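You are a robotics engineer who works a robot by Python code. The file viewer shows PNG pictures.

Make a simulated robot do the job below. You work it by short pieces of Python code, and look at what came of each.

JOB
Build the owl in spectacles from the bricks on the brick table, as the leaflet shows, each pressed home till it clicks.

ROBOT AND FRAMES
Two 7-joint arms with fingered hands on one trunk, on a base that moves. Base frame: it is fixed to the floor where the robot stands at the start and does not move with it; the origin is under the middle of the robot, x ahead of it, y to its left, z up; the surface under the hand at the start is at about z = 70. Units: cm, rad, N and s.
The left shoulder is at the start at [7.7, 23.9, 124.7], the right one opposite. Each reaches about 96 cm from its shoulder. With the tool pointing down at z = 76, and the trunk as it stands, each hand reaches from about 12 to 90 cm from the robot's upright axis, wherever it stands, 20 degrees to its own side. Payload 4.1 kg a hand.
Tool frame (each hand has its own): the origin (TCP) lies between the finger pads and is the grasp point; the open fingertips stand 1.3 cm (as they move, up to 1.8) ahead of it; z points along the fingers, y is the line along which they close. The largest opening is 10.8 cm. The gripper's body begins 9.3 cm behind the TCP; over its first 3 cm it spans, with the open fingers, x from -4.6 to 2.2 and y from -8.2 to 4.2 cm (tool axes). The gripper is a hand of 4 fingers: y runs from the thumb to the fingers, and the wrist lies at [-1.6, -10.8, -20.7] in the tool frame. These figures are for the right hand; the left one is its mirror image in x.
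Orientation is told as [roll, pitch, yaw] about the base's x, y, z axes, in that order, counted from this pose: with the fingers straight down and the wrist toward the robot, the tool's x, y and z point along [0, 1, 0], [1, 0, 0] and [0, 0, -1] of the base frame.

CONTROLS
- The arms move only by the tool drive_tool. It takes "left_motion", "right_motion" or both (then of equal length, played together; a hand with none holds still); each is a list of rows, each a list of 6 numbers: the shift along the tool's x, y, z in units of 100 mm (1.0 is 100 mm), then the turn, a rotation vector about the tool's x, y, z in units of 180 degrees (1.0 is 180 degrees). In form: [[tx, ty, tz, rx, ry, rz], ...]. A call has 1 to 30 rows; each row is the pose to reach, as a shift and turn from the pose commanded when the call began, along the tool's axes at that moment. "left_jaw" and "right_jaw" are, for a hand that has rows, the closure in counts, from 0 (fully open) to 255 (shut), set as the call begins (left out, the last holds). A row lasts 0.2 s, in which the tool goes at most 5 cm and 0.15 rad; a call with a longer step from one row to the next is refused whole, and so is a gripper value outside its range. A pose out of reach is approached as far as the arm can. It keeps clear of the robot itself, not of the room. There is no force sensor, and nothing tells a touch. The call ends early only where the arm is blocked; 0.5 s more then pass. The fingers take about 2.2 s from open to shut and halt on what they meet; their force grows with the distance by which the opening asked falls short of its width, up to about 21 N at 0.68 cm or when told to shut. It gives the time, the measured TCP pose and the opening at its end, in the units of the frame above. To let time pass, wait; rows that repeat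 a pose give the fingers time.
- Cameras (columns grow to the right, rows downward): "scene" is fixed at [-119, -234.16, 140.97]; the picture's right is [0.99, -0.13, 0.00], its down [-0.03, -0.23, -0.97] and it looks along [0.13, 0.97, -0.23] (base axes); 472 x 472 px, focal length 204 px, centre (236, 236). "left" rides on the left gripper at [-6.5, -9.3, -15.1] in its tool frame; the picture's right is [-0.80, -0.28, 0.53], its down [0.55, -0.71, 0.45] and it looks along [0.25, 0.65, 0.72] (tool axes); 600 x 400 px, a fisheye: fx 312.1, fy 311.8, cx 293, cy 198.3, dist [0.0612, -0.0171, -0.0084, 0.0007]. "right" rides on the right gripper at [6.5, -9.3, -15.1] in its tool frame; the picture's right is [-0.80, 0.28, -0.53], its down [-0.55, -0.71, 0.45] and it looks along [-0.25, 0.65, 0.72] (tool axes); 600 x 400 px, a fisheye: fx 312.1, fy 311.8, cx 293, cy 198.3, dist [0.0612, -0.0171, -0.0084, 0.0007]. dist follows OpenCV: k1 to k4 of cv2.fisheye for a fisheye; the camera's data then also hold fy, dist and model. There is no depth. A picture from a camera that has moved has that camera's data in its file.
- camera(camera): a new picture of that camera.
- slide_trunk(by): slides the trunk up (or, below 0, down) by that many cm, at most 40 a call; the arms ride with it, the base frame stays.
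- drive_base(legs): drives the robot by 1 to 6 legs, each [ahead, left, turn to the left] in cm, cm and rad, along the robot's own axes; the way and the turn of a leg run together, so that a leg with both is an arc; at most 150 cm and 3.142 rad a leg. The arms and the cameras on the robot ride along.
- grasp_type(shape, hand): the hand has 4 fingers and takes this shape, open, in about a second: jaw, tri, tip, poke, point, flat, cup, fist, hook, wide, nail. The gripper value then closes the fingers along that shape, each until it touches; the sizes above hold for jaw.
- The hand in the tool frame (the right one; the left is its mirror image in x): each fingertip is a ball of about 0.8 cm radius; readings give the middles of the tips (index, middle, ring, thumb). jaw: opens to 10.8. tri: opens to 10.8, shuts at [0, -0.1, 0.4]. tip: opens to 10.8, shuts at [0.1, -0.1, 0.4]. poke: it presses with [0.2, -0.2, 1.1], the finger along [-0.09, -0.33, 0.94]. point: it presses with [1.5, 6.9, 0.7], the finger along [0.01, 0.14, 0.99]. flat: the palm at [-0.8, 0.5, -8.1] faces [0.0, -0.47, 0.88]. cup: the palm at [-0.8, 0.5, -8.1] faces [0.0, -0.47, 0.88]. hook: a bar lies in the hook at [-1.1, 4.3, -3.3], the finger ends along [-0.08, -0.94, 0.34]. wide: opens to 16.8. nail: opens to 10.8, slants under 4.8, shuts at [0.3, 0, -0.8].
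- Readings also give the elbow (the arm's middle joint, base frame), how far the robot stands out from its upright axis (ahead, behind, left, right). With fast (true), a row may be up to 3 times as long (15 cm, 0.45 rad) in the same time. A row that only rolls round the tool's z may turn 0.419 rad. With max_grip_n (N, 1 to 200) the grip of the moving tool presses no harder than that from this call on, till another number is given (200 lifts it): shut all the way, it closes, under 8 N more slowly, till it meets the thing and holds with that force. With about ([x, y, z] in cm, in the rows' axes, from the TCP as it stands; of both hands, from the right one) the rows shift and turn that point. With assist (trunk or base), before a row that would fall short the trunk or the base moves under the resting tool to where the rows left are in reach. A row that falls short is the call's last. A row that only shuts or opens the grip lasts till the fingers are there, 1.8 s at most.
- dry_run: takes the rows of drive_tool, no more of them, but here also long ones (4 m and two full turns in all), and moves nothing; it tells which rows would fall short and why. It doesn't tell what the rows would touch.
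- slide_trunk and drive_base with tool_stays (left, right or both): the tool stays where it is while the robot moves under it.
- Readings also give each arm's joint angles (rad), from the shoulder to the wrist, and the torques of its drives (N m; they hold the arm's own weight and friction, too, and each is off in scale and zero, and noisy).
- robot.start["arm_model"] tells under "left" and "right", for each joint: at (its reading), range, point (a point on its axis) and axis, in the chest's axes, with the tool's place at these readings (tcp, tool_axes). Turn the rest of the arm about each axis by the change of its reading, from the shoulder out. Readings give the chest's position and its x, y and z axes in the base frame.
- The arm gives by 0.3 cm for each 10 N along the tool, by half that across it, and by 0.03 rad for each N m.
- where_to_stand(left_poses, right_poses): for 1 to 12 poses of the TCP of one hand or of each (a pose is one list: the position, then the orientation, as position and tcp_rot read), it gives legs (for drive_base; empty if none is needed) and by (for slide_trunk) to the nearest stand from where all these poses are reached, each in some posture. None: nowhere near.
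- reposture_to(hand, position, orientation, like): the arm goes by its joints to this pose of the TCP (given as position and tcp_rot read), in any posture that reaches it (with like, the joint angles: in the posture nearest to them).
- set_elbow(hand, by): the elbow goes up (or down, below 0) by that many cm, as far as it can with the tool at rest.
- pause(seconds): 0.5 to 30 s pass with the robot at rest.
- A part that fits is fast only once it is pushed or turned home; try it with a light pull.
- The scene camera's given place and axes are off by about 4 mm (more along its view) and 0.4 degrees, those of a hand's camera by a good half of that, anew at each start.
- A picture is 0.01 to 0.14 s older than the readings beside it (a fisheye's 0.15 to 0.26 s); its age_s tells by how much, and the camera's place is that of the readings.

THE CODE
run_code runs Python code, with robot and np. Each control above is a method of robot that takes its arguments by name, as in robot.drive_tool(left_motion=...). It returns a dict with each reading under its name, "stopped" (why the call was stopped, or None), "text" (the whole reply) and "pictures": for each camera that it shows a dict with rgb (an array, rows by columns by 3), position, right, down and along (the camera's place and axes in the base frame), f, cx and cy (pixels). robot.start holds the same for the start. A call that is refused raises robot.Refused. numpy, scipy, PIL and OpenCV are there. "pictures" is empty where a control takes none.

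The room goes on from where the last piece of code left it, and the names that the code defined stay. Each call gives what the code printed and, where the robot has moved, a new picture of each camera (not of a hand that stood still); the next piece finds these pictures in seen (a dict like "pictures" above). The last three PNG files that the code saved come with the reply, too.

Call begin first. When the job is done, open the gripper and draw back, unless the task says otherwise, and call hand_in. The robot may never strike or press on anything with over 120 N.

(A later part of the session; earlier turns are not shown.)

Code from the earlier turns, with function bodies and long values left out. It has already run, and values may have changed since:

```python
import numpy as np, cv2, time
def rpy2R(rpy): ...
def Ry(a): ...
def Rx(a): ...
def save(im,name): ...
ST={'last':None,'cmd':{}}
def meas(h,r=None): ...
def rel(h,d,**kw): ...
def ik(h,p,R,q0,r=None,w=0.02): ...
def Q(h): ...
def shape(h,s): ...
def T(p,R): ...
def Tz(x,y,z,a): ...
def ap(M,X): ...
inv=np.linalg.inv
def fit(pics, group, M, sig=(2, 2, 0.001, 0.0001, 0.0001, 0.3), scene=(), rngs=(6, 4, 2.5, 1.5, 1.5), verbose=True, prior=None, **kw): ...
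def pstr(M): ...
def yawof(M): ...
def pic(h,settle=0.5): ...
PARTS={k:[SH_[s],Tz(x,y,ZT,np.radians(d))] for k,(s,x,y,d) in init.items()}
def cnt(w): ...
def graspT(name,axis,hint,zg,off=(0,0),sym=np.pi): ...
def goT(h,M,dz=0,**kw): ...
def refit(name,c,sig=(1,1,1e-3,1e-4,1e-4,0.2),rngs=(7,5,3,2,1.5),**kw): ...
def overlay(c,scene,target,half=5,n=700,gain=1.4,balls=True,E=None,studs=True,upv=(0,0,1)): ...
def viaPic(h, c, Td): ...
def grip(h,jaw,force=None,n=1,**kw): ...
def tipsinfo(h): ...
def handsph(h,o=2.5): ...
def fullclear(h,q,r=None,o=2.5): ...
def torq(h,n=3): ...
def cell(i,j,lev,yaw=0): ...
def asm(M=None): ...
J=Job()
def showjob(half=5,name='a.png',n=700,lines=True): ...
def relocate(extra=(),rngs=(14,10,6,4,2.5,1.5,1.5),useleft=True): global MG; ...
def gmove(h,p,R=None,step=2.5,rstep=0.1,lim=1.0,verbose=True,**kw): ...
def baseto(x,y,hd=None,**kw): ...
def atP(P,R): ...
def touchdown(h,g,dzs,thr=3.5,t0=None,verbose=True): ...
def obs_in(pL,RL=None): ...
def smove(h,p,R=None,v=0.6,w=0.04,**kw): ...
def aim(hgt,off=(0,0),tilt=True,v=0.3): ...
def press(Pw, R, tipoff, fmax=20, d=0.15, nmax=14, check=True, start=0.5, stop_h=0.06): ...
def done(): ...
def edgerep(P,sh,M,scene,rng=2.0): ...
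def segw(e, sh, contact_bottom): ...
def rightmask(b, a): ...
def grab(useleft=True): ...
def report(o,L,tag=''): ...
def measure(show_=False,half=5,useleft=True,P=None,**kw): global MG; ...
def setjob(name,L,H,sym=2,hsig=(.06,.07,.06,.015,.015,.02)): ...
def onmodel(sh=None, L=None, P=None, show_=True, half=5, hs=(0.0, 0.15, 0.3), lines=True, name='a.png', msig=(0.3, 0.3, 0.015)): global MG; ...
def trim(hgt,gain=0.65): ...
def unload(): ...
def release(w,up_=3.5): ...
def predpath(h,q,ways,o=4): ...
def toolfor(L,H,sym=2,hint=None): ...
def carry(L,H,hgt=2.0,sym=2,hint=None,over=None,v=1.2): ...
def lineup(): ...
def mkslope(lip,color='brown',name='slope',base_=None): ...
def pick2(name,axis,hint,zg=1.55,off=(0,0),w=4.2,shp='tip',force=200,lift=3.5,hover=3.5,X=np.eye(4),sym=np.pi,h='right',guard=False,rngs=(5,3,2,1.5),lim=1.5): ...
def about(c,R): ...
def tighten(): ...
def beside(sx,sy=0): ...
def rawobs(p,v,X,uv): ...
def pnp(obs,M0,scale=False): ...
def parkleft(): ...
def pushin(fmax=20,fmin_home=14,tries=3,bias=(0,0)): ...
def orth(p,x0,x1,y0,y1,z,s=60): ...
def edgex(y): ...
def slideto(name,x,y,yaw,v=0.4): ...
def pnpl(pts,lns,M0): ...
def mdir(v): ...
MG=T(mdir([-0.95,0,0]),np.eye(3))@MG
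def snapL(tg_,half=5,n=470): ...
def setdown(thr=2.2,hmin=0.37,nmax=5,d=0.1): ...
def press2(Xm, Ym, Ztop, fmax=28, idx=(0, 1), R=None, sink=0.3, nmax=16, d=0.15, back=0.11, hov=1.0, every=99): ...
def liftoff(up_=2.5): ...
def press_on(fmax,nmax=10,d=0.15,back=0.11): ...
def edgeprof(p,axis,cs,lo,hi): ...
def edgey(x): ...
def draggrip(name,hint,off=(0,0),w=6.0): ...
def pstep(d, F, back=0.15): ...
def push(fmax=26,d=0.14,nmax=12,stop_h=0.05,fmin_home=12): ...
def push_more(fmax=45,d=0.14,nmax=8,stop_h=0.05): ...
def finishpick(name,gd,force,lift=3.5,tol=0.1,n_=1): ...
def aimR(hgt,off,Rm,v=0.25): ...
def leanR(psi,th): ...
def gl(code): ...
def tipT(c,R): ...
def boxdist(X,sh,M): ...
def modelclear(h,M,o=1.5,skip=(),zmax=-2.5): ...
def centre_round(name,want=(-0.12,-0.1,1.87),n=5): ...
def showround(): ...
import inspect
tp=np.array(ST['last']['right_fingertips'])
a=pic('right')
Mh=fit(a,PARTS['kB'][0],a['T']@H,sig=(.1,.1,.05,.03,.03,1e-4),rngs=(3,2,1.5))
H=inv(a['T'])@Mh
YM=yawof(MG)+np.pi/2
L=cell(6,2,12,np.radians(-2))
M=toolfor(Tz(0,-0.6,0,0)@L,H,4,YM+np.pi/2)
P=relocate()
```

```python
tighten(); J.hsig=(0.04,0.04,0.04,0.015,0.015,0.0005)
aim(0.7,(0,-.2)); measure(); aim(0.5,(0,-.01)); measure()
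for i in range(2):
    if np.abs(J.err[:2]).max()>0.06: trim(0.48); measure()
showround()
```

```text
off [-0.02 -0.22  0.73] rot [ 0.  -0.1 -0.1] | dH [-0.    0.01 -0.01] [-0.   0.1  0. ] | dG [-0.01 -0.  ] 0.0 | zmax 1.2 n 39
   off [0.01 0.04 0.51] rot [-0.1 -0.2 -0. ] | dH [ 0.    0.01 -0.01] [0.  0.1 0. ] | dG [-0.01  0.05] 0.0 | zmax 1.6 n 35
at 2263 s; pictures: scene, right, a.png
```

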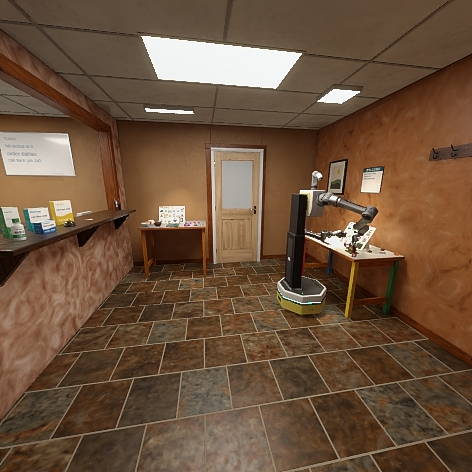

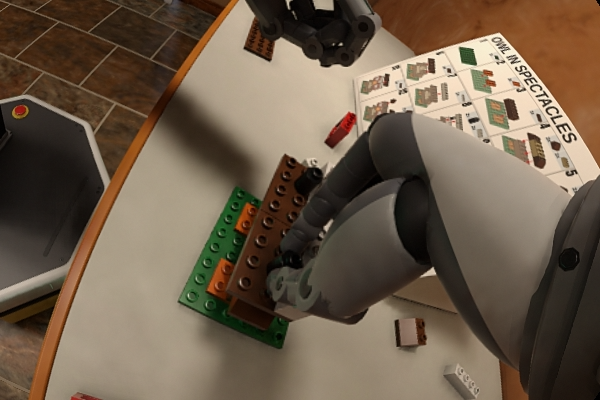

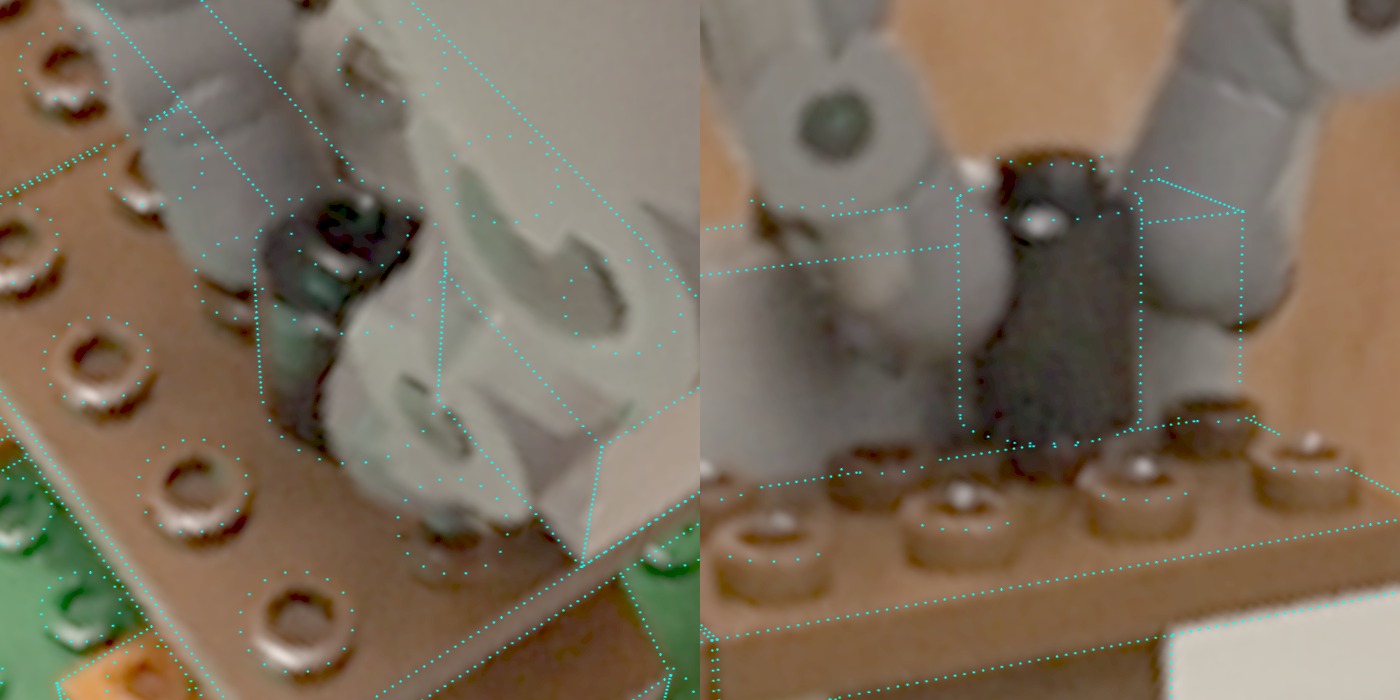

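```python
J.t0=torq('right',3); J.F=np.zeros(3)
push_more(fmax=8,d=0.11,nmax=7)
showround()
```

```text
F [-0.  -0.3 -0.2]   off [0.01 0.03 0.42] rot [ 0.  -0.3 -0.1] | dH [ 0.    0.01 -0.  ] [0.1 0.  0. ] | dG [ 0.   -0.03] 0.0 | zmax 1.3 n 40
F [-0.2 -0.   0.9]   off [0.04 0.01 0.35] rot [-0.1 -0.4  0. ] | dH [-0.    0.02  0.  ] [0.1 0.  0. ] | dG [ 0.01 -0.03] -0.1 | zmax 1.1 n 36
F [-0.1 -0.2  1.9]   off [0.01 0.02 0.32] rot [-0.1 -0.4  0.1] | dH [0.   0.01 0.  ] [0.1 0.  0. ] | dG [-0.    0.01] -0.0 | zmax 1.1 n 38
F [-0.3 -1.   4.2]   off [-0.01 -0.05  0.23] rot [-0.  -0.4  0. ] | dH [-0.01  0.01 -0.01] [ 0. -0.  0.] | dG [-0.04  0.02] -0.0 | zmax 1.5 n 30
F [-0.4 -0.9  4.1]   off [-0.02  0.    0.05] rot [ 0.1 -0.5  0. ] | dH [-0.  0.  0.] [ 0.  -0.1 -0. ] | dG [ 0.06 -0.01] 0.0 | zmax 1.1 n 36
at 2276 s; pictures: scene, right, a.png
```

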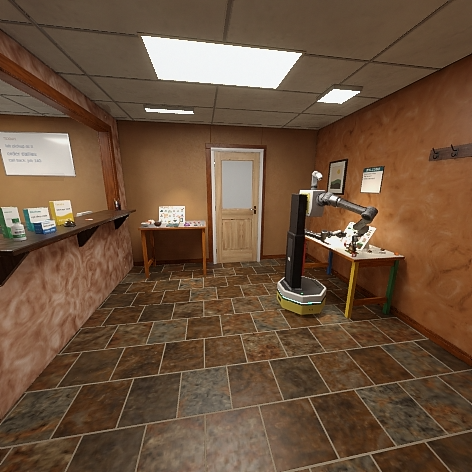

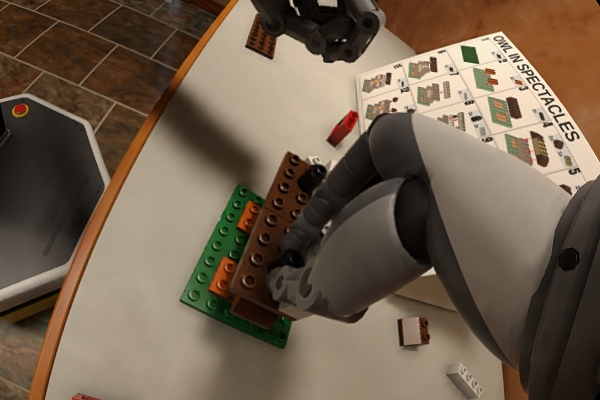

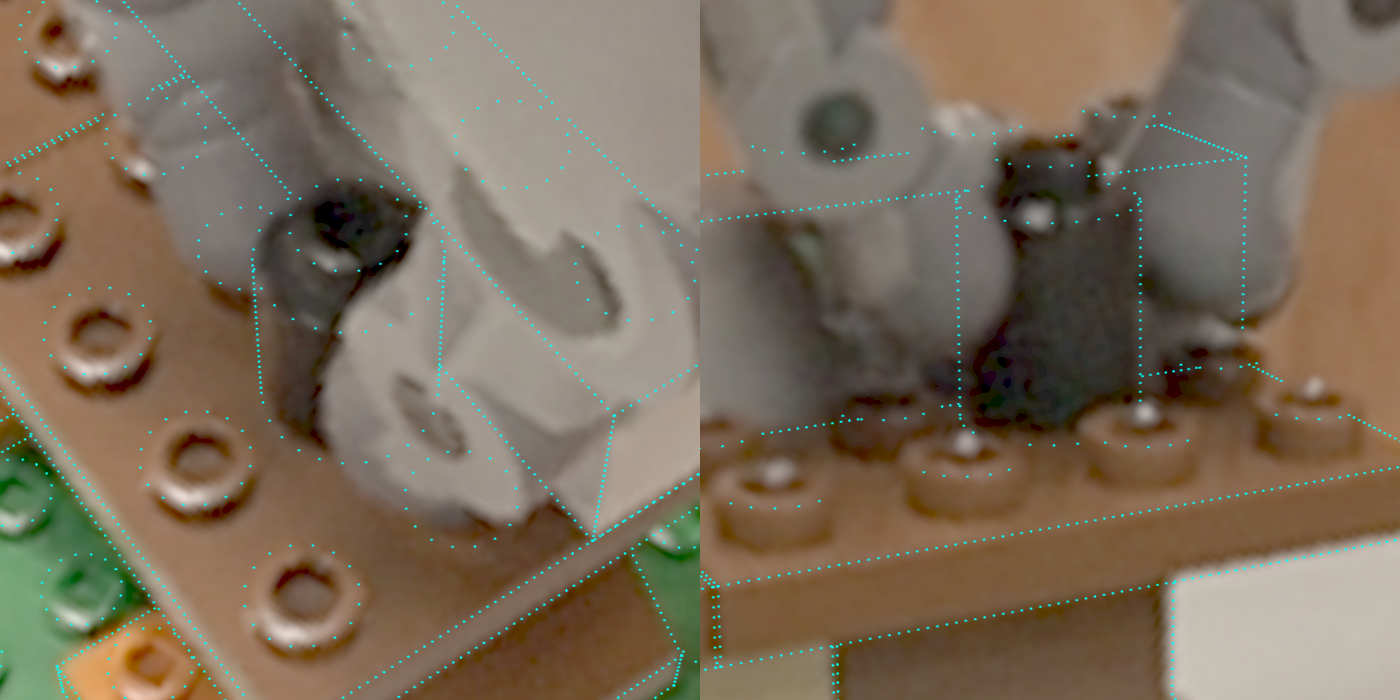

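```python
push_more(fmax=7.5,d=0.1,nmax=3,stop_h=-0.15); showround(); tipsinfo('right')
```

```text
F [-0.5 -0.5  3.7]   off [0.01 0.01 0.05] rot [-0.  -0.6  0.1] | dH [-0.01  0.02  0.01] [0.2 0.  0. ] | dG [-0.04  0.01] -0.1 | zmax 1.3 n 41
F [-0.7 -0.5  4.5]   off [-0.    0.02 -0.05] rot [ 0.  -0.6  0. ] | dH [ 0. -0.  0.] [-0. -0. -0.] | dG [-0.02 -0.02] 0.0 | zmax 1.4 n 30
F [-1.  -0.6  5.2]   off [-0.01  0.02 -0.07] rot [ 0.1 -0.6  0. ] | dH [ 0. -0. -0.] [-0.1 -0.  -0. ] | dG [0. 0.] -0.0 | zmax 1.3 n 25
w 1.3 [[0.08, 1.18, 0.44], [-0.92, -0.32, -6.29], [-2.85, -0.36, -7.1], [-0.02, -1.49, 0.4]]
at 2282 s; pictures: scene, a.png
```

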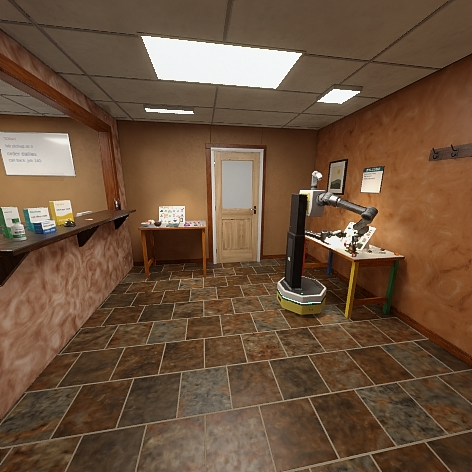

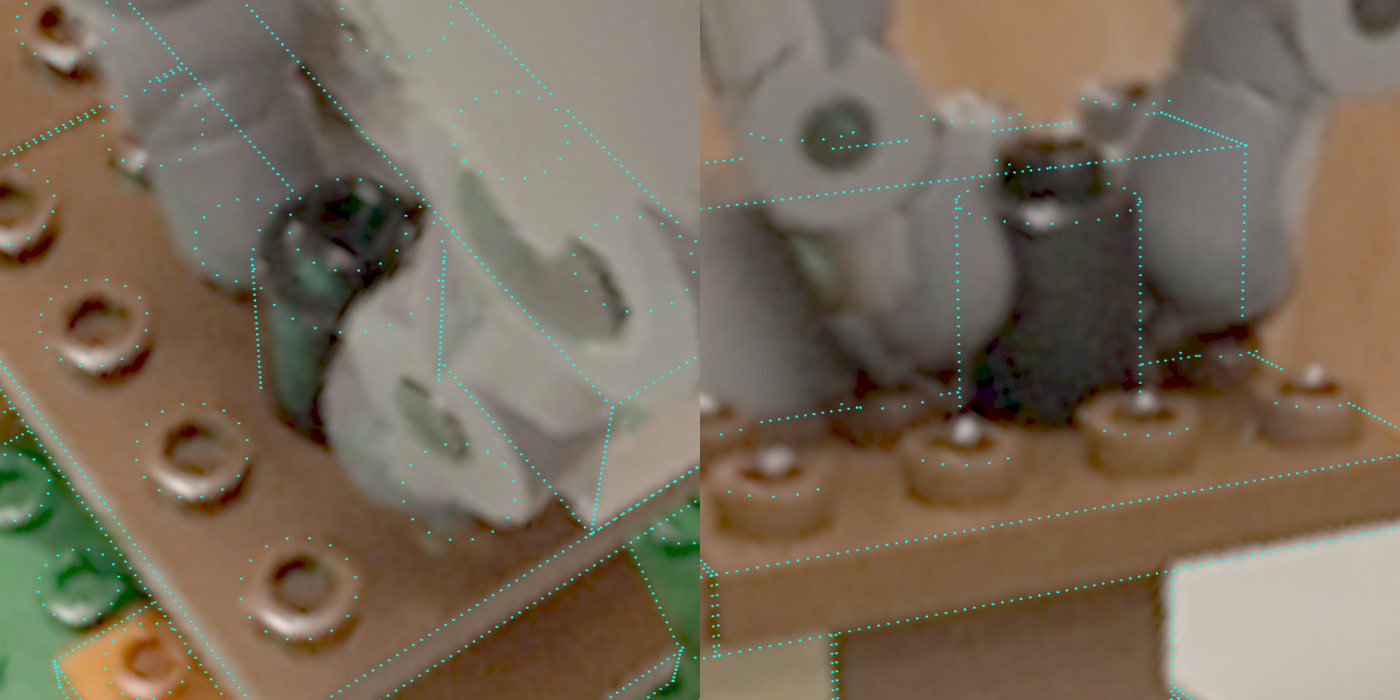

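```python
push_more(fmax=7.5,d=0.1,nmax=2,stop_h=-0.3)
release(2.4,up_=3.2)
onmodel(half=3)
```

```text
F [-1.9 -1.3  8. ]   off [-0.01  0.02 -0.11] rot [-0.2 -0.4  0. ] | dH [-0.01 -0.01 -0.01] [-0.1  0.2  0. ] | dG [0.04 0.04] 0.0 | zmax 1.5 n 22
unloaded [-0.4 -0.4  1.5]
  seat off [-0.    0.    0.03] rot [-0.1 -0.4 -0. ] | dH [-0.    0.   -0.12] [-0.1 -0.4 -0. ] | dG [-0.01 -0.04] -0.0 | zmax 1.2 n 65
   corner heights (np.float64(0.02), np.float64(0.03)) [1426, 1426, 1423]
at 2291 s; pictures: scene, right, a.png
```

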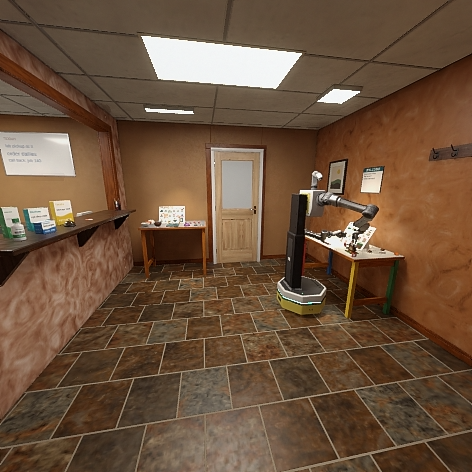

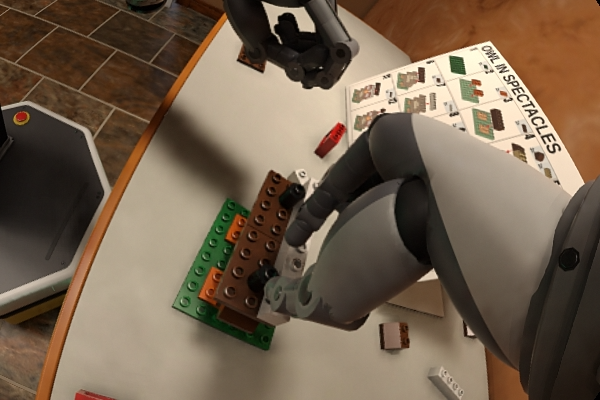

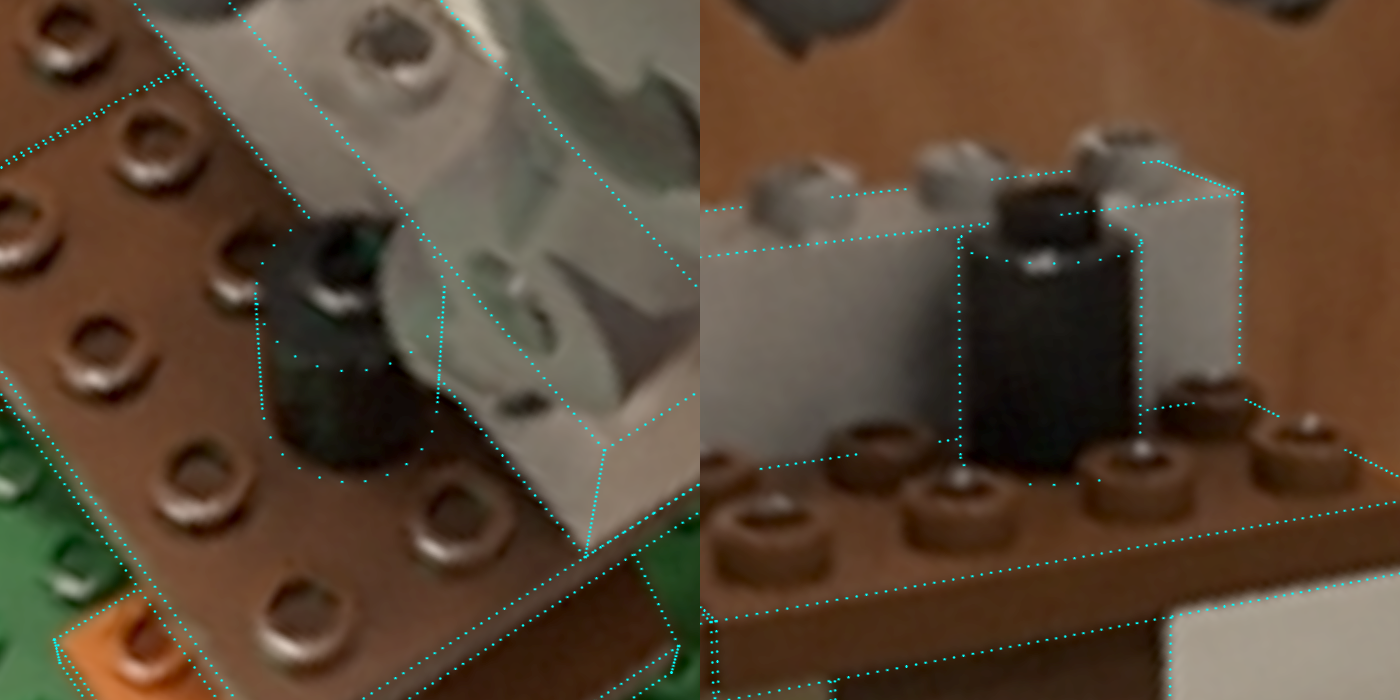

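```python
before=pic('left',0)
grip('right',cnt(4),force=200,n=2)
YM=yawof(MG)+np.pi/2
press2(4.0,-0.8,10.0,fmax=11,idx=(0,),R=rpy2R([0,0,YM+np.pi/2]),sink=0.06,d=0.12)
mid=pic('left',0)
liftoff(2.5)
after=pic('left',0.5)
c=ap(MG,np.array([4,-0.8,8.9]))
save(np.hstack([overlay(p,[],c,2.2,600,gain=2.2,balls=False) for p in (before,mid,after)]),'a.png')
```

```text
tips [[3.95, -0.75, 11.17]]
81.46/-0(0,-0) 81.50/-0(0,-0) 81.45/-1(0,0) 81.31/2(0,-0) 81.29/5(-0,-0) 81.35/7(-1,0) 81.34/10(-1,0) 81.32/14(-3,0)
unloaded [-0.3  0.1  0.2]
at 2310 s; pictures: scene, right, a.png
```

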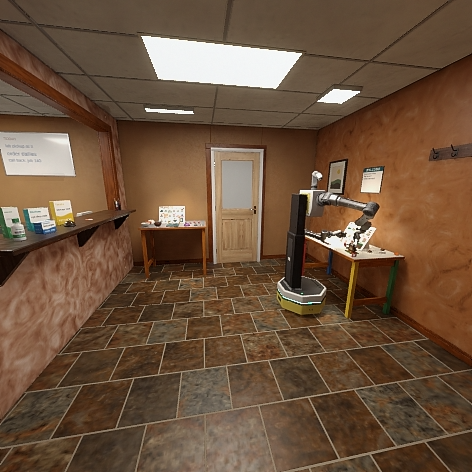

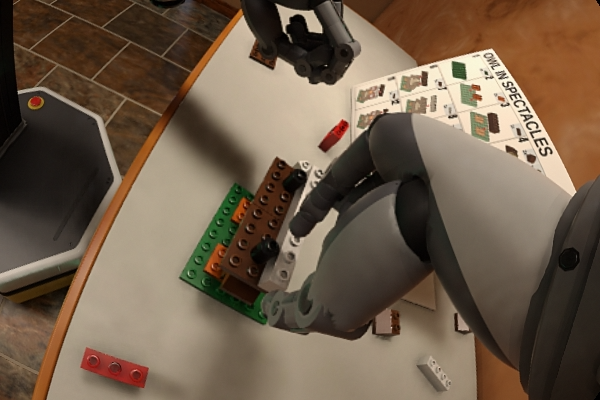

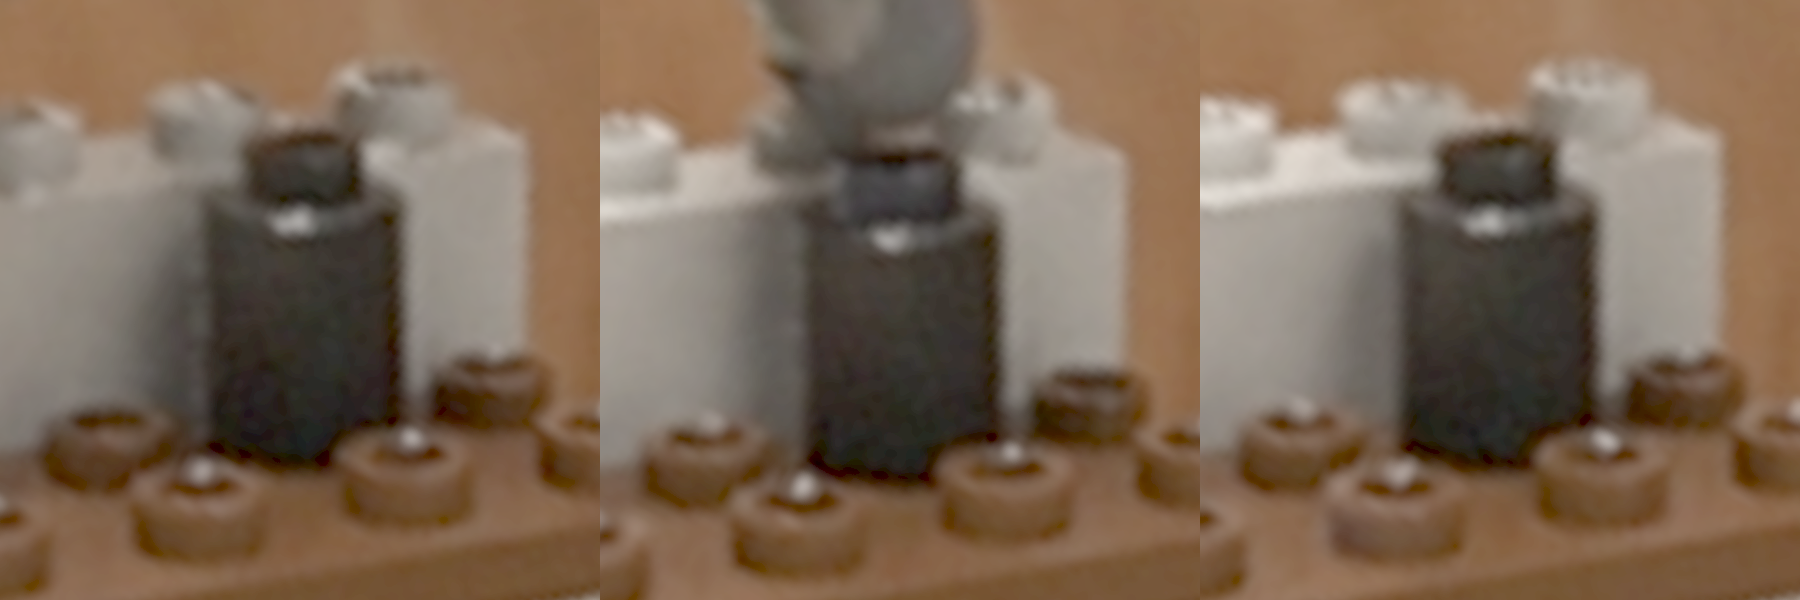

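```python
done()
obs_in([37,-17,83.5])
before=pic('left',0.5)
smove('right',ST['cmd']['right'][0]+[0,0,0.5],v=0.6)
R_=rpy2R([0,0,YM+np.pi/2]); tp=np.array(ST['last']['right_fingertips'])[0]
p_=ap(MG,np.array([-4,-0.8,13.2]))-R_@tp; smove('right',p_,R_,v=1.0)
press2(-4.0,-0.8,10.0,fmax=11,idx=(0,),R=R_,sink=0.06,d=0.12)
mid=pic('left',0)
liftoff(3.5)
after=pic('left',0.5)
c=ap(MG,np.array([-4,-0.8,8.9]))
save(np.hstack([overlay(p,[],c,2.2,600,gain=2.2,balls=False) for p in (before,mid,after)]),'a.png')
```

```text
left [ 36.96 -17.25  83.42] [-0.127  0.36  -0.831  1.689 -1.782 -0.538  1.995] [-6.31, 16.33, 92.9] [17.6 21.4 46.5 77.6]
tips [[-4.0, -0.77, 11.25]]
81.33/0(0,0) 81.32/1(0,1) 81.27/3(0,1) 81.34/7(-1,1) 81.30/9(-2,0) 81.28/13(-3,1)
unloaded [0.5 0.5 0.9]
at 2329 s; pictures: scene, right, left, a.png
```

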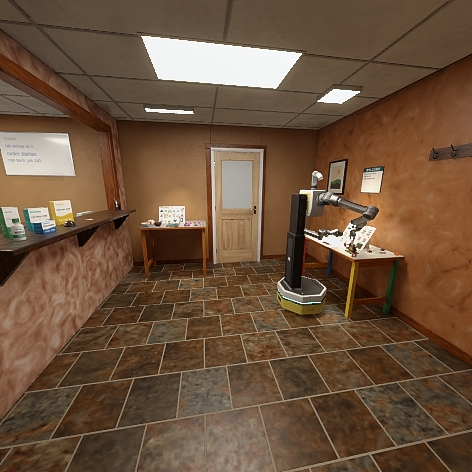

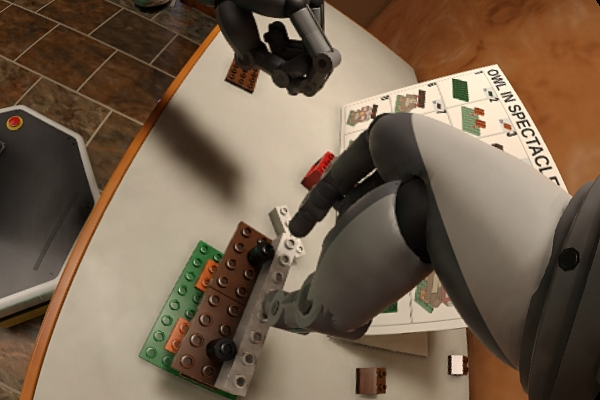

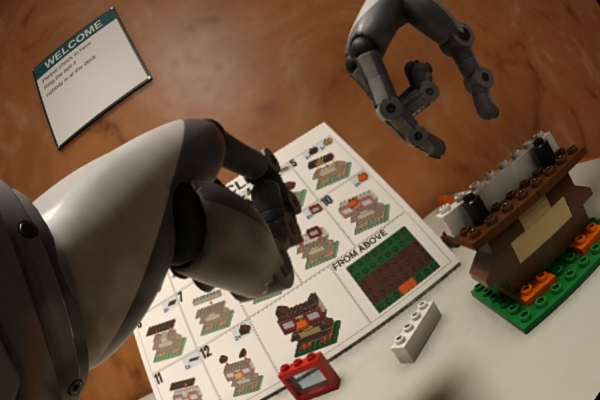

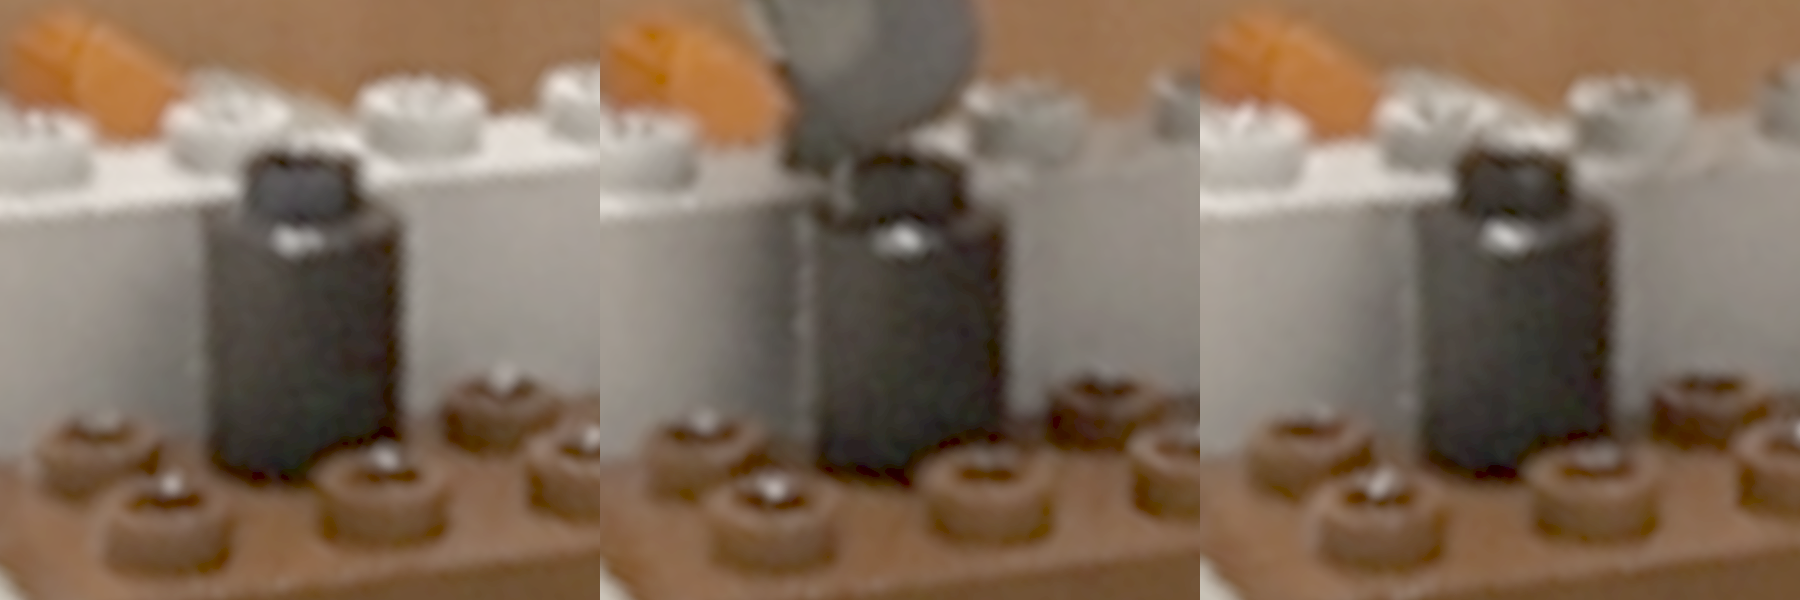

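```python
smove('right',ST['cmd']['right'][0]+[0,0,2],v=1.0)
P=relocate(rngs=(4,2.5,1.5,1.5))
refit('wA',pic('left',0),rngs=(6,4,2.5,1.5))
print(pstr(PARTS['wA'][1]))
parkleft()
shape('right','tri'); grip('right',cnt(3.0),force=200,n=2); tipsinfo('right')
for off in (0,-0.8,0.8,-1.6):
    g=graspT('wA','y',0.6,1.85,off=(off,0)); q,e=ik('right',g[:3,3],g[:3,:3],Q('right')); print(off,pstr(g),modelclear('right',g,skip=('wA',)),q.round(2),np.round(fullclear('right',q),1))
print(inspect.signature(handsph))
```

```text
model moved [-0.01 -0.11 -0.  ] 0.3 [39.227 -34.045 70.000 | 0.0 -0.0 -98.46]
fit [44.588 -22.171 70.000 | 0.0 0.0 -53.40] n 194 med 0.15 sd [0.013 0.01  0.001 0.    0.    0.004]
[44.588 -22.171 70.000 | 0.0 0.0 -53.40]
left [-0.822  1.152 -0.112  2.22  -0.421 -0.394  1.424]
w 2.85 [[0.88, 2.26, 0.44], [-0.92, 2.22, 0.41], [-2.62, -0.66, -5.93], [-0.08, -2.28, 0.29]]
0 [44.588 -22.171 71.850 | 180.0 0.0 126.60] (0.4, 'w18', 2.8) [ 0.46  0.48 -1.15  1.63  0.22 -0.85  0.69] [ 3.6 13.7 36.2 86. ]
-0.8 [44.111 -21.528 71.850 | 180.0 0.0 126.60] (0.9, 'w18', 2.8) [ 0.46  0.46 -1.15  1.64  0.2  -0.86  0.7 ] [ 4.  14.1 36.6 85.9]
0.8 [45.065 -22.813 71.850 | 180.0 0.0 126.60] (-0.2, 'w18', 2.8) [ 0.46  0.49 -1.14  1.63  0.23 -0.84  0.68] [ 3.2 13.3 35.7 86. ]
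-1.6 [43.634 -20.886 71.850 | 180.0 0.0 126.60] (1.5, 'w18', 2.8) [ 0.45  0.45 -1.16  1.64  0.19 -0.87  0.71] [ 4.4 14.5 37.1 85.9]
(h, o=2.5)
at 2340 s; pictures: scene, right, left
```

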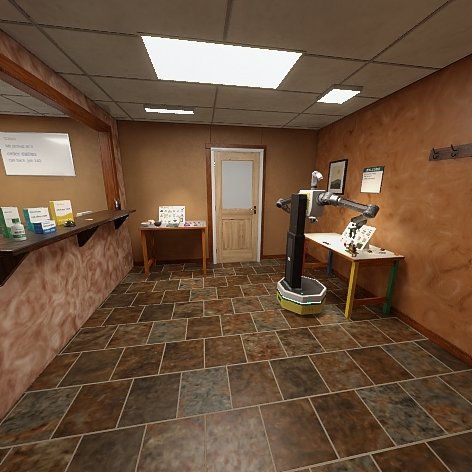

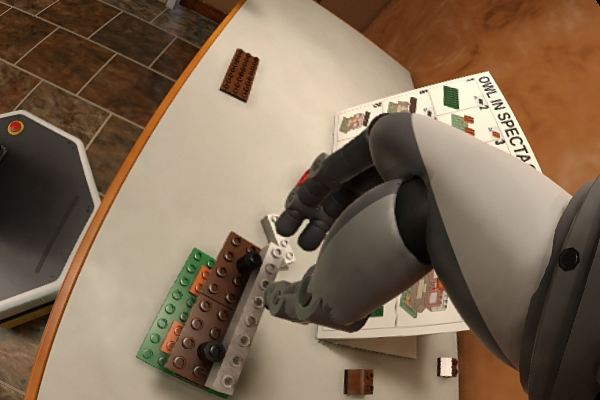

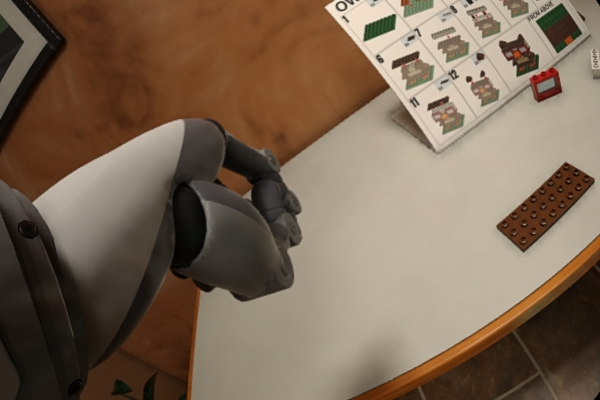

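```python
for th in (-0.3,-0.2,0,0.2,0.3):
  for ph in (0,0.2):
    g=graspT('wA','y',0.6,1.6,off=(-1.6,0))@T([0,0,0],Ry(th)@Rx(ph)); q,e=ik('right',g[:3,3],g[:3,:3],Q('right')); print(th,ph,g[:3,2].round(2),modelclear('right',g,skip=('wA',)),q.round(2),np.round(fullclear('right',q),1))
```

```text
-0.3 0 [ 0.18 -0.24 -0.96] (3.0, 'rA', 2.5) [ 0.5   0.4  -1.32  1.6  -0.11 -1.05  0.84] [ 4.6 15.5 38.3 83.6]
-0.3 0.2 [ 0.01 -0.35 -0.94] (2.3, 'rA', 1.8) [ 0.69  0.38 -1.45  1.57  0.18 -1.21  0.9 ] [ 3.8 14.7 37.2 86.1]
-0.2 0 [ 0.12 -0.16 -0.98] (2.5, 'pB', 2.5) [ 0.47  0.42 -1.25  1.62 -0.03 -0.99  0.79] [ 4.6 15.2 37.9 84.4]
-0.2 0.2 [-0.04 -0.27 -0.96] (2.7, 'rA', 1.9) [ 0.67  0.41 -1.4   1.59  0.25 -1.14  0.87] [ 3.7 14.4 36.8 86.8]
0 0 [ 0.  0. -1.] (1.5, 'w18', 2.6) [ 0.45  0.45 -1.16  1.63  0.19 -0.86  0.7 ] [ 4.3 14.6 37.1 85.7]
0 0.2 [-0.16 -0.12 -0.98] (2.5, 'w18', 1.9) [ 0.66  0.47 -1.33  1.6   0.44 -0.98  0.79] [ 3.5 13.2 36.  88. ]
0.2 0 [-0.12  0.16 -0.98] (0.5, 'w18', 2.5) [ 0.46  0.49 -1.12  1.62  0.45 -0.73  0.63] [ 4.  13.8 36.3 86.4]
0.2 0.2 [-0.28  0.04 -0.96] (1.5, 'w18', 1.9) [ 0.68  0.52 -1.31  1.58  0.69 -0.82  0.69] [ 3.3 12.2 35.3 88.5]
0.3 0 [-0.18  0.24 -0.96] (0.1, 'w18', 2.5) [ 0.49  0.52 -1.12  1.6   0.6  -0.66  0.59] [ 3.8 13.5 36.  86.4]
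0.3 0.2 [-0.33  0.11 -0.94] (1.1, 'w18', 1.8) [ 0.71  0.54 -1.32  1.55  0.85 -0.73  0.63] [ 2.9 11.8 35.  88.2]
at 2340 s; pictures: none, as the robot has not moved
```

```python
X_=T([0,0,0],Ry(-0.25))
gd=lambda: graspT('wA','y',0.6,1.6,off=(-1.6,0))@X_
g=gd()
gmove('right',[42,-21,88],g[:3,:3]); 
for dz in (10,7,4): print(modelclear('right',T(g[:3,3]+[0,0,dz],g[:3,:3]),skip=('wA',)))
gmove('right',g[:3,3]+[0,0,3.5],g[:3,:3])
a=pic('right'); refit('wA',a,rngs=(5,3,2,1.5))
save(overlay(a,[tuple(PARTS['wA'])],PARTS['wA'][1][:3,3]+[0,0,1],5,700,gain=1.4),'a.png')
```

```text
right [ 42.1  -21.4   87.98] [ 0.696  0.567 -1.297  2.103  0.15  -1.417  0.876] [13.8 15.2 40.1 96. ]
(5.7, 'w18', 12.5)
(4.3, 'w18', 9.5)
(3.4, 'w18', 6.5)
right [ 43.68 -20.97  75.1 ] [ 0.597  0.489 -1.382  1.737 -0.007 -1.103  0.916] [ 6.  13.9 38.3 87.5]
fit [44.690 -22.040 70.000 | 0.0 0.0 -54.27] n 126 med 0.15 sd [0.016 0.015 0.001 0.    0.    0.008]
at 2350 s; pictures: scene, right, a.png
```

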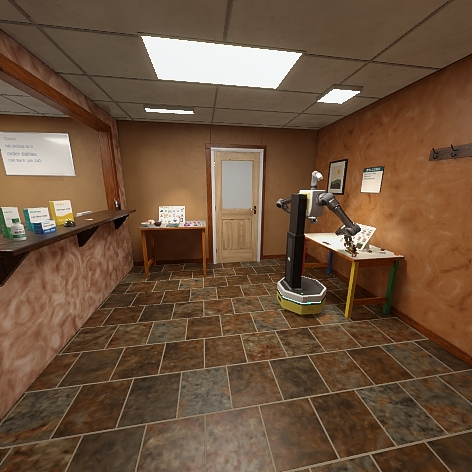

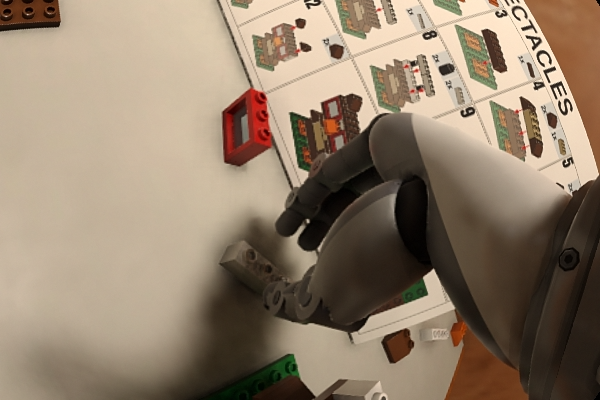

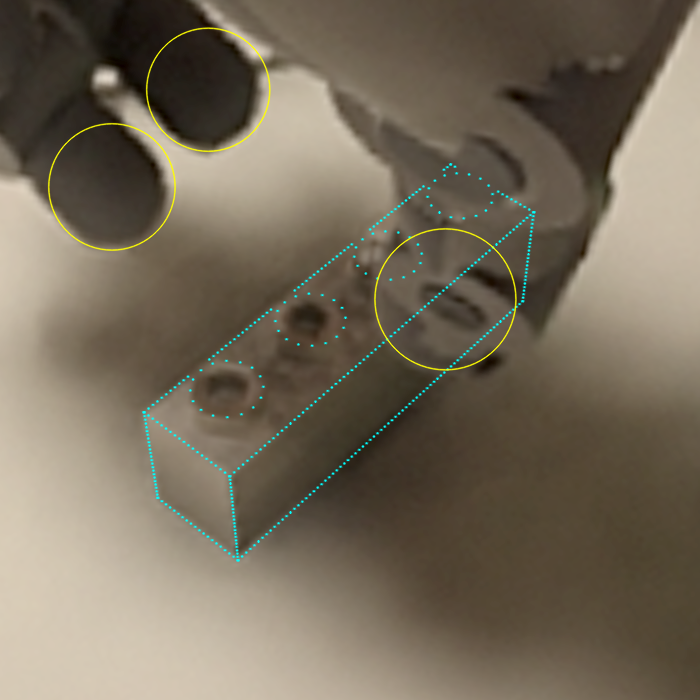

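```python
g=viaPic('right',a,gd()); smove('right',g[:3,3],g[:3,:3],v=0.6)
H=finishpick('wA',gd(),8,lift=1.5,n_=2)
YM=yawof(MG)+np.pi/2
Md=Tz(36.5,-13,70,YM-np.pi/2); M=Md@inv(H); print(pstr(M),modelclear('right',M,skip=('wA',)))
smove('right',[40.5,-16,M[2,3]+1.5],v=0.8); smove('right',M[:3,3]+[0,0,1.5],M[:3,:3],v=0.8,w=0.06)
dz,t0=touchdown('right',M,np.arange(0.4,-0.4,-0.1),thr=2.5); goT('right',M,dz,quiet=True)
grip('right',cnt(3.0),n=3); smove('right',ST['cmd']['right'][0]+[0,0,3.5],v=0.8)
PARTS['wA'][1]=Md
a=pic('right'); refit('wA',a,rngs=(8,5,3,2,1.5))
save(overlay(a,[tuple(PARTS['wA'])],PARTS['wA'][1][:3,3]+[0,0,1],5,700,gain=1.4),'a.png')
```

```text
err [-0.05  0.09 -0.09]
w 1.03 [[0.9, 1.56, 0.36], [-0.97, 1.28, 0.43], [-2.75, -0.42, -7.03], [0.05, -1.29, 0.3]]
[36.692 -11.514 71.689 | -179.8 14.4 81.63] (3.9, 'rA', 2.6)
touch 0.40:72.11/0.0 0.30:72.00/0.4 0.20:71.96/0.2 0.10:71.83/0.5 0.00:71.78/-0.1 -0.10:71.68/1.2 -0.20:71.65/2.7
fit [36.522 -13.287 70.000 | 0.0 -0.0 -101.14] n 124 med 0.26 sd [0.014 0.013 0.001 0.    0.    0.007]
at 2376 s; pictures: scene, right, a.png
```

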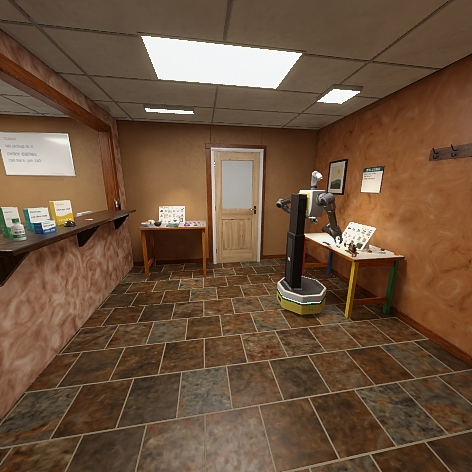

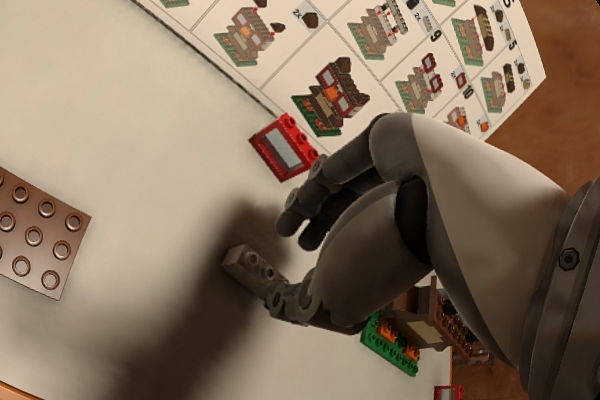

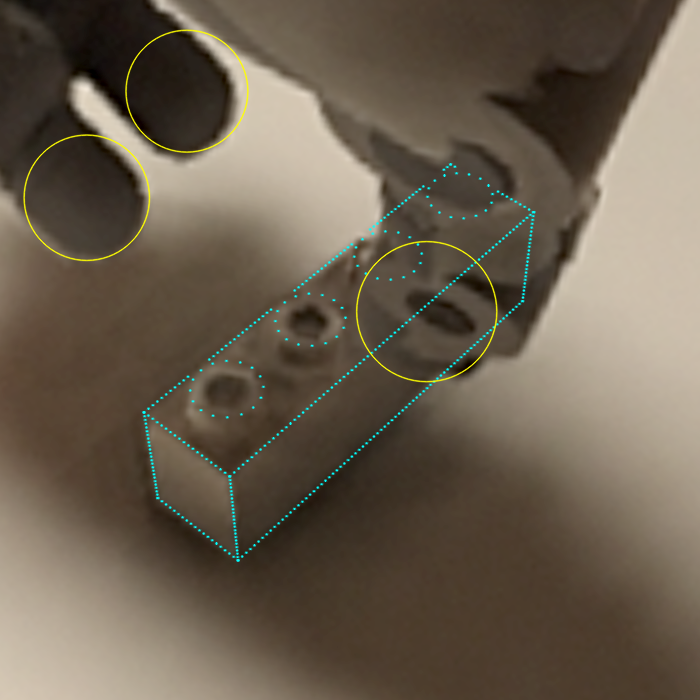

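```python
H=pick2('wA','y',YM,zg=1.85,w=3.0,shp='tri',force=200)
L=cell(1.5,3,15)
carry(L,H,hgt=2.2,sym=2,hint=YM,over=4.0)
obs_in([37,meas('right')[0][1]+14.5,85])
setjob('wA',L,H,2); measure(True,5)
```

```text
fit [36.422 -13.463 70.000 | 0.0 -0.0 -101.14] n 136 med 0.24 sd [0.01  0.018 0.001 0.    0.    0.005]
grasp err [-0.1  -0.02  0.08]
w 0.7 [[1.15, 1.05, 0.55], [-0.91, 1.23, 0.49], [-2.74, -0.44, -7.06], [-0.03, -1.34, 0.27]]
right [ 40.8  -31.31  83.63] [ 0.281  0.48  -0.941  2.065 -0.105 -1.581  1.213]
left [ 37.03 -17.    84.97] [-0.162  0.335 -0.787  1.737 -1.754 -0.483  1.925] [-7.41, 15.56, 92.61] [18.3 21.4 46.6 79. ]
   off [0.2  0.01 2.18] rot [-0.2 -1.4  1.3] | dH [0.12 0.03 0.03] [ 0.4 -1.3 -1.2] | dG [ 0.09 -0.01] -0.0 | zmax 0.9 n 219
at 2398 s; pictures: scene, right, left, a.png
```

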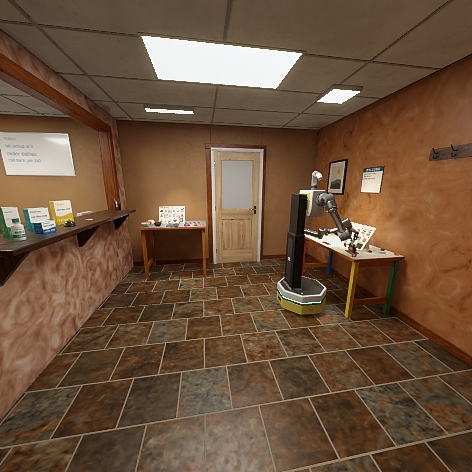

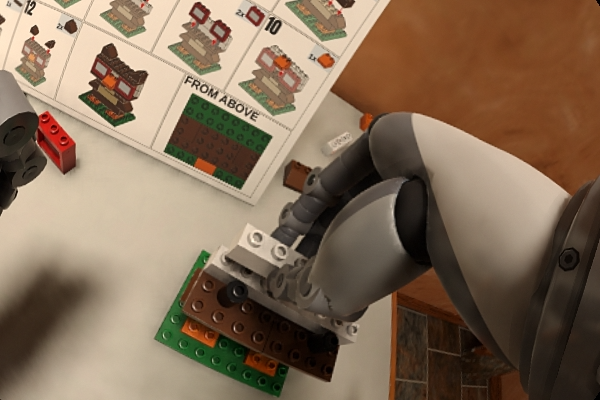

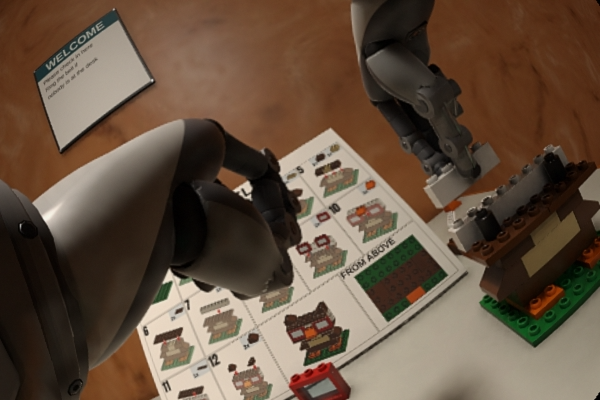

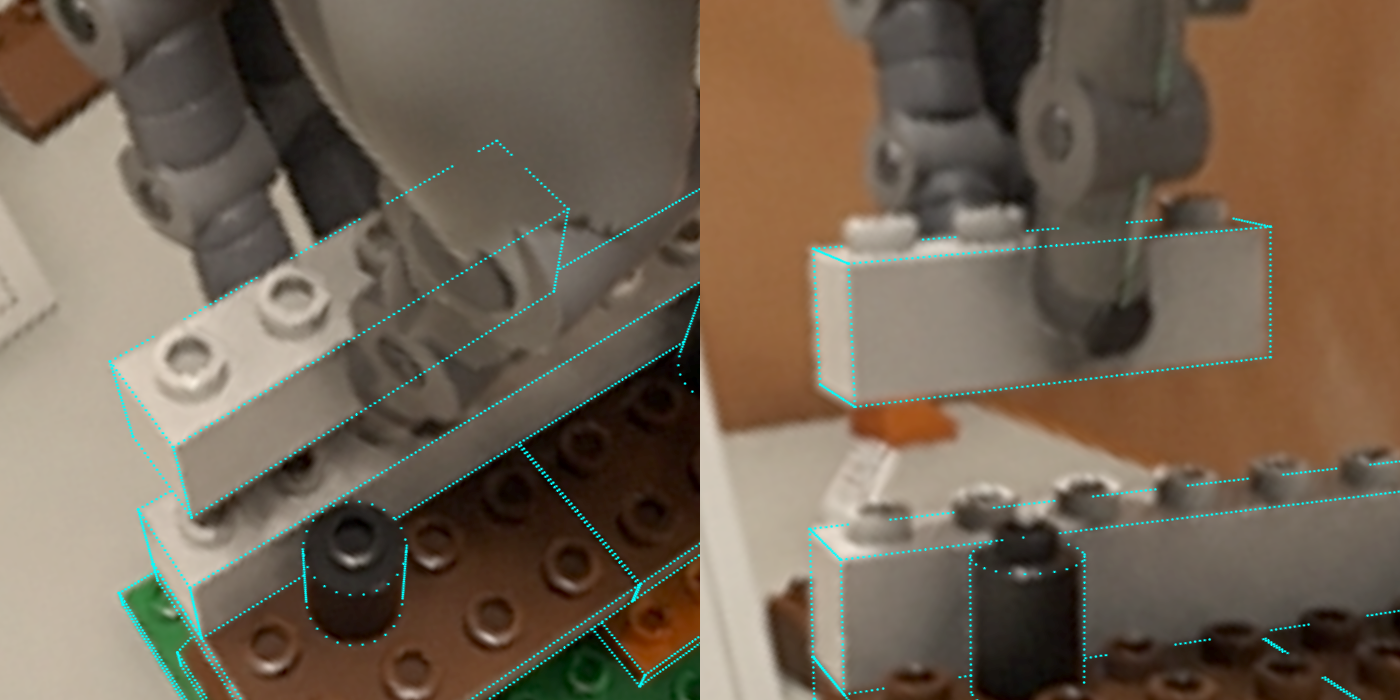

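```python
tighten(); lineup(); pushin(fmax=22,fmin_home=18); showjob(5)
```

```text
off [0.05 0.   0.91] rot [-0.3 -0.1  0.1] | dH [0.01 0.   0.01] [ 0.1 -0.1 -0.3] | dG [ 0.02 -0.02] -0.0 | zmax 0.7 n 213
   off [-0.04  0.02  0.74] rot [ 0.2 -0.4  0.1] | dH [-0.    0.    0.01] [ 0.1 -0.5 -0.3] | dG [0.02 0.02] 0.0 | zmax 0.9 n 212
   off [ 0.03 -0.01  0.53] rot [0.1 0.  0.1] | dH [-0.   -0.    0.01] [ 0.1 -0.5 -0.2] | dG [-0.02 -0.03] -0.0 | zmax 0.7 n 223
F [ 0.1 -0.1  1.5]   off [ 0.01 -0.04  0.4 ] rot [0.1 0.1 0.1] | dH [ 0.  0. -0.] [ 0.1 -0.4 -0.2] | dG [0.05 0.03] 0.0 | zmax 1.2 n 230
F [-0.2 -0.3  3.4]   off [-0.01 -0.03  0.36] rot [ 0.1  0.  -0.2] | dH [ 0.    0.01 -0.01] [ 0.1 -0.5 -0.2] | dG [0.01 0.01] 0.3 | zmax 1.0 n 226
F [-1.7 -0.8  8.4]   off [ 0.   -0.01  0.32] rot [-0.3  0.   0.2] | dH [ 0.01  0.02 -0.02] [ 0.4 -0.6 -0.6] | dG [-0.04  0.  ] 0.0 | zmax 0.8 n 222
F [-1.9 -0.6  9.4]   off [-0.01 -0.    0.31] rot [-0.5 -0.   0.5] | dH [ 0.    0.01 -0.  ] [ 0.3 -0.  -0.3] | dG [ 0. -0.] -0.0 | zmax 0.8 n 232
F [-3.4 -0.9 12.2]   off [ 0.02 -0.01  0.24] rot [-0.3  0.9  0.3] | dH [-0.   -0.02 -0.01] [-0.2  0.9  0.2] | dG [0.07 0.04] 0.1 | zmax 0.9 n 221
F [-2.8 -1.1 11.4]   off [ 0.01 -0.02  0.19] rot [-0.2  1.3  0.2] | dH [ 0.03  0.   -0.02] [-0.1  0.4  0.1] | dG [-0.04 -0.01] -0.0 | zmax 0.6 n 219
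F [-3.4 -0.6 12.3]   off [-0.01 -0.04  0.  ] rot [-0.5  0.8  0.6] | dH [ 0.   -0.02  0.01] [ 0.3 -0.5 -0.4] | dG [ 0.02 -0.01] -0.0 | zmax 0.8 n 184
F [-2.9 -1.1 13.4]   off [-0.02 -0.08  0.02] rot [-1.2  0.5  0.6] | dH [-0.   -0.01 -0.01] [ 0.4 -0.3 -0.1] | dG [-0.03  0.01] -0.0 | zmax 0.4 n 163
F [-5.  -1.6 19. ]   off [-0.02 -0.05 -0.  ] rot [-0.9  0.3  0.7] | dH [-0.02  0.02 -0.01] [-0.2 -0.3 -0.1] | dG [ 0.   -0.01] 0.0 | zmax 0.5 n 193
at 2425 s; pictures: scene, right, a.png
```

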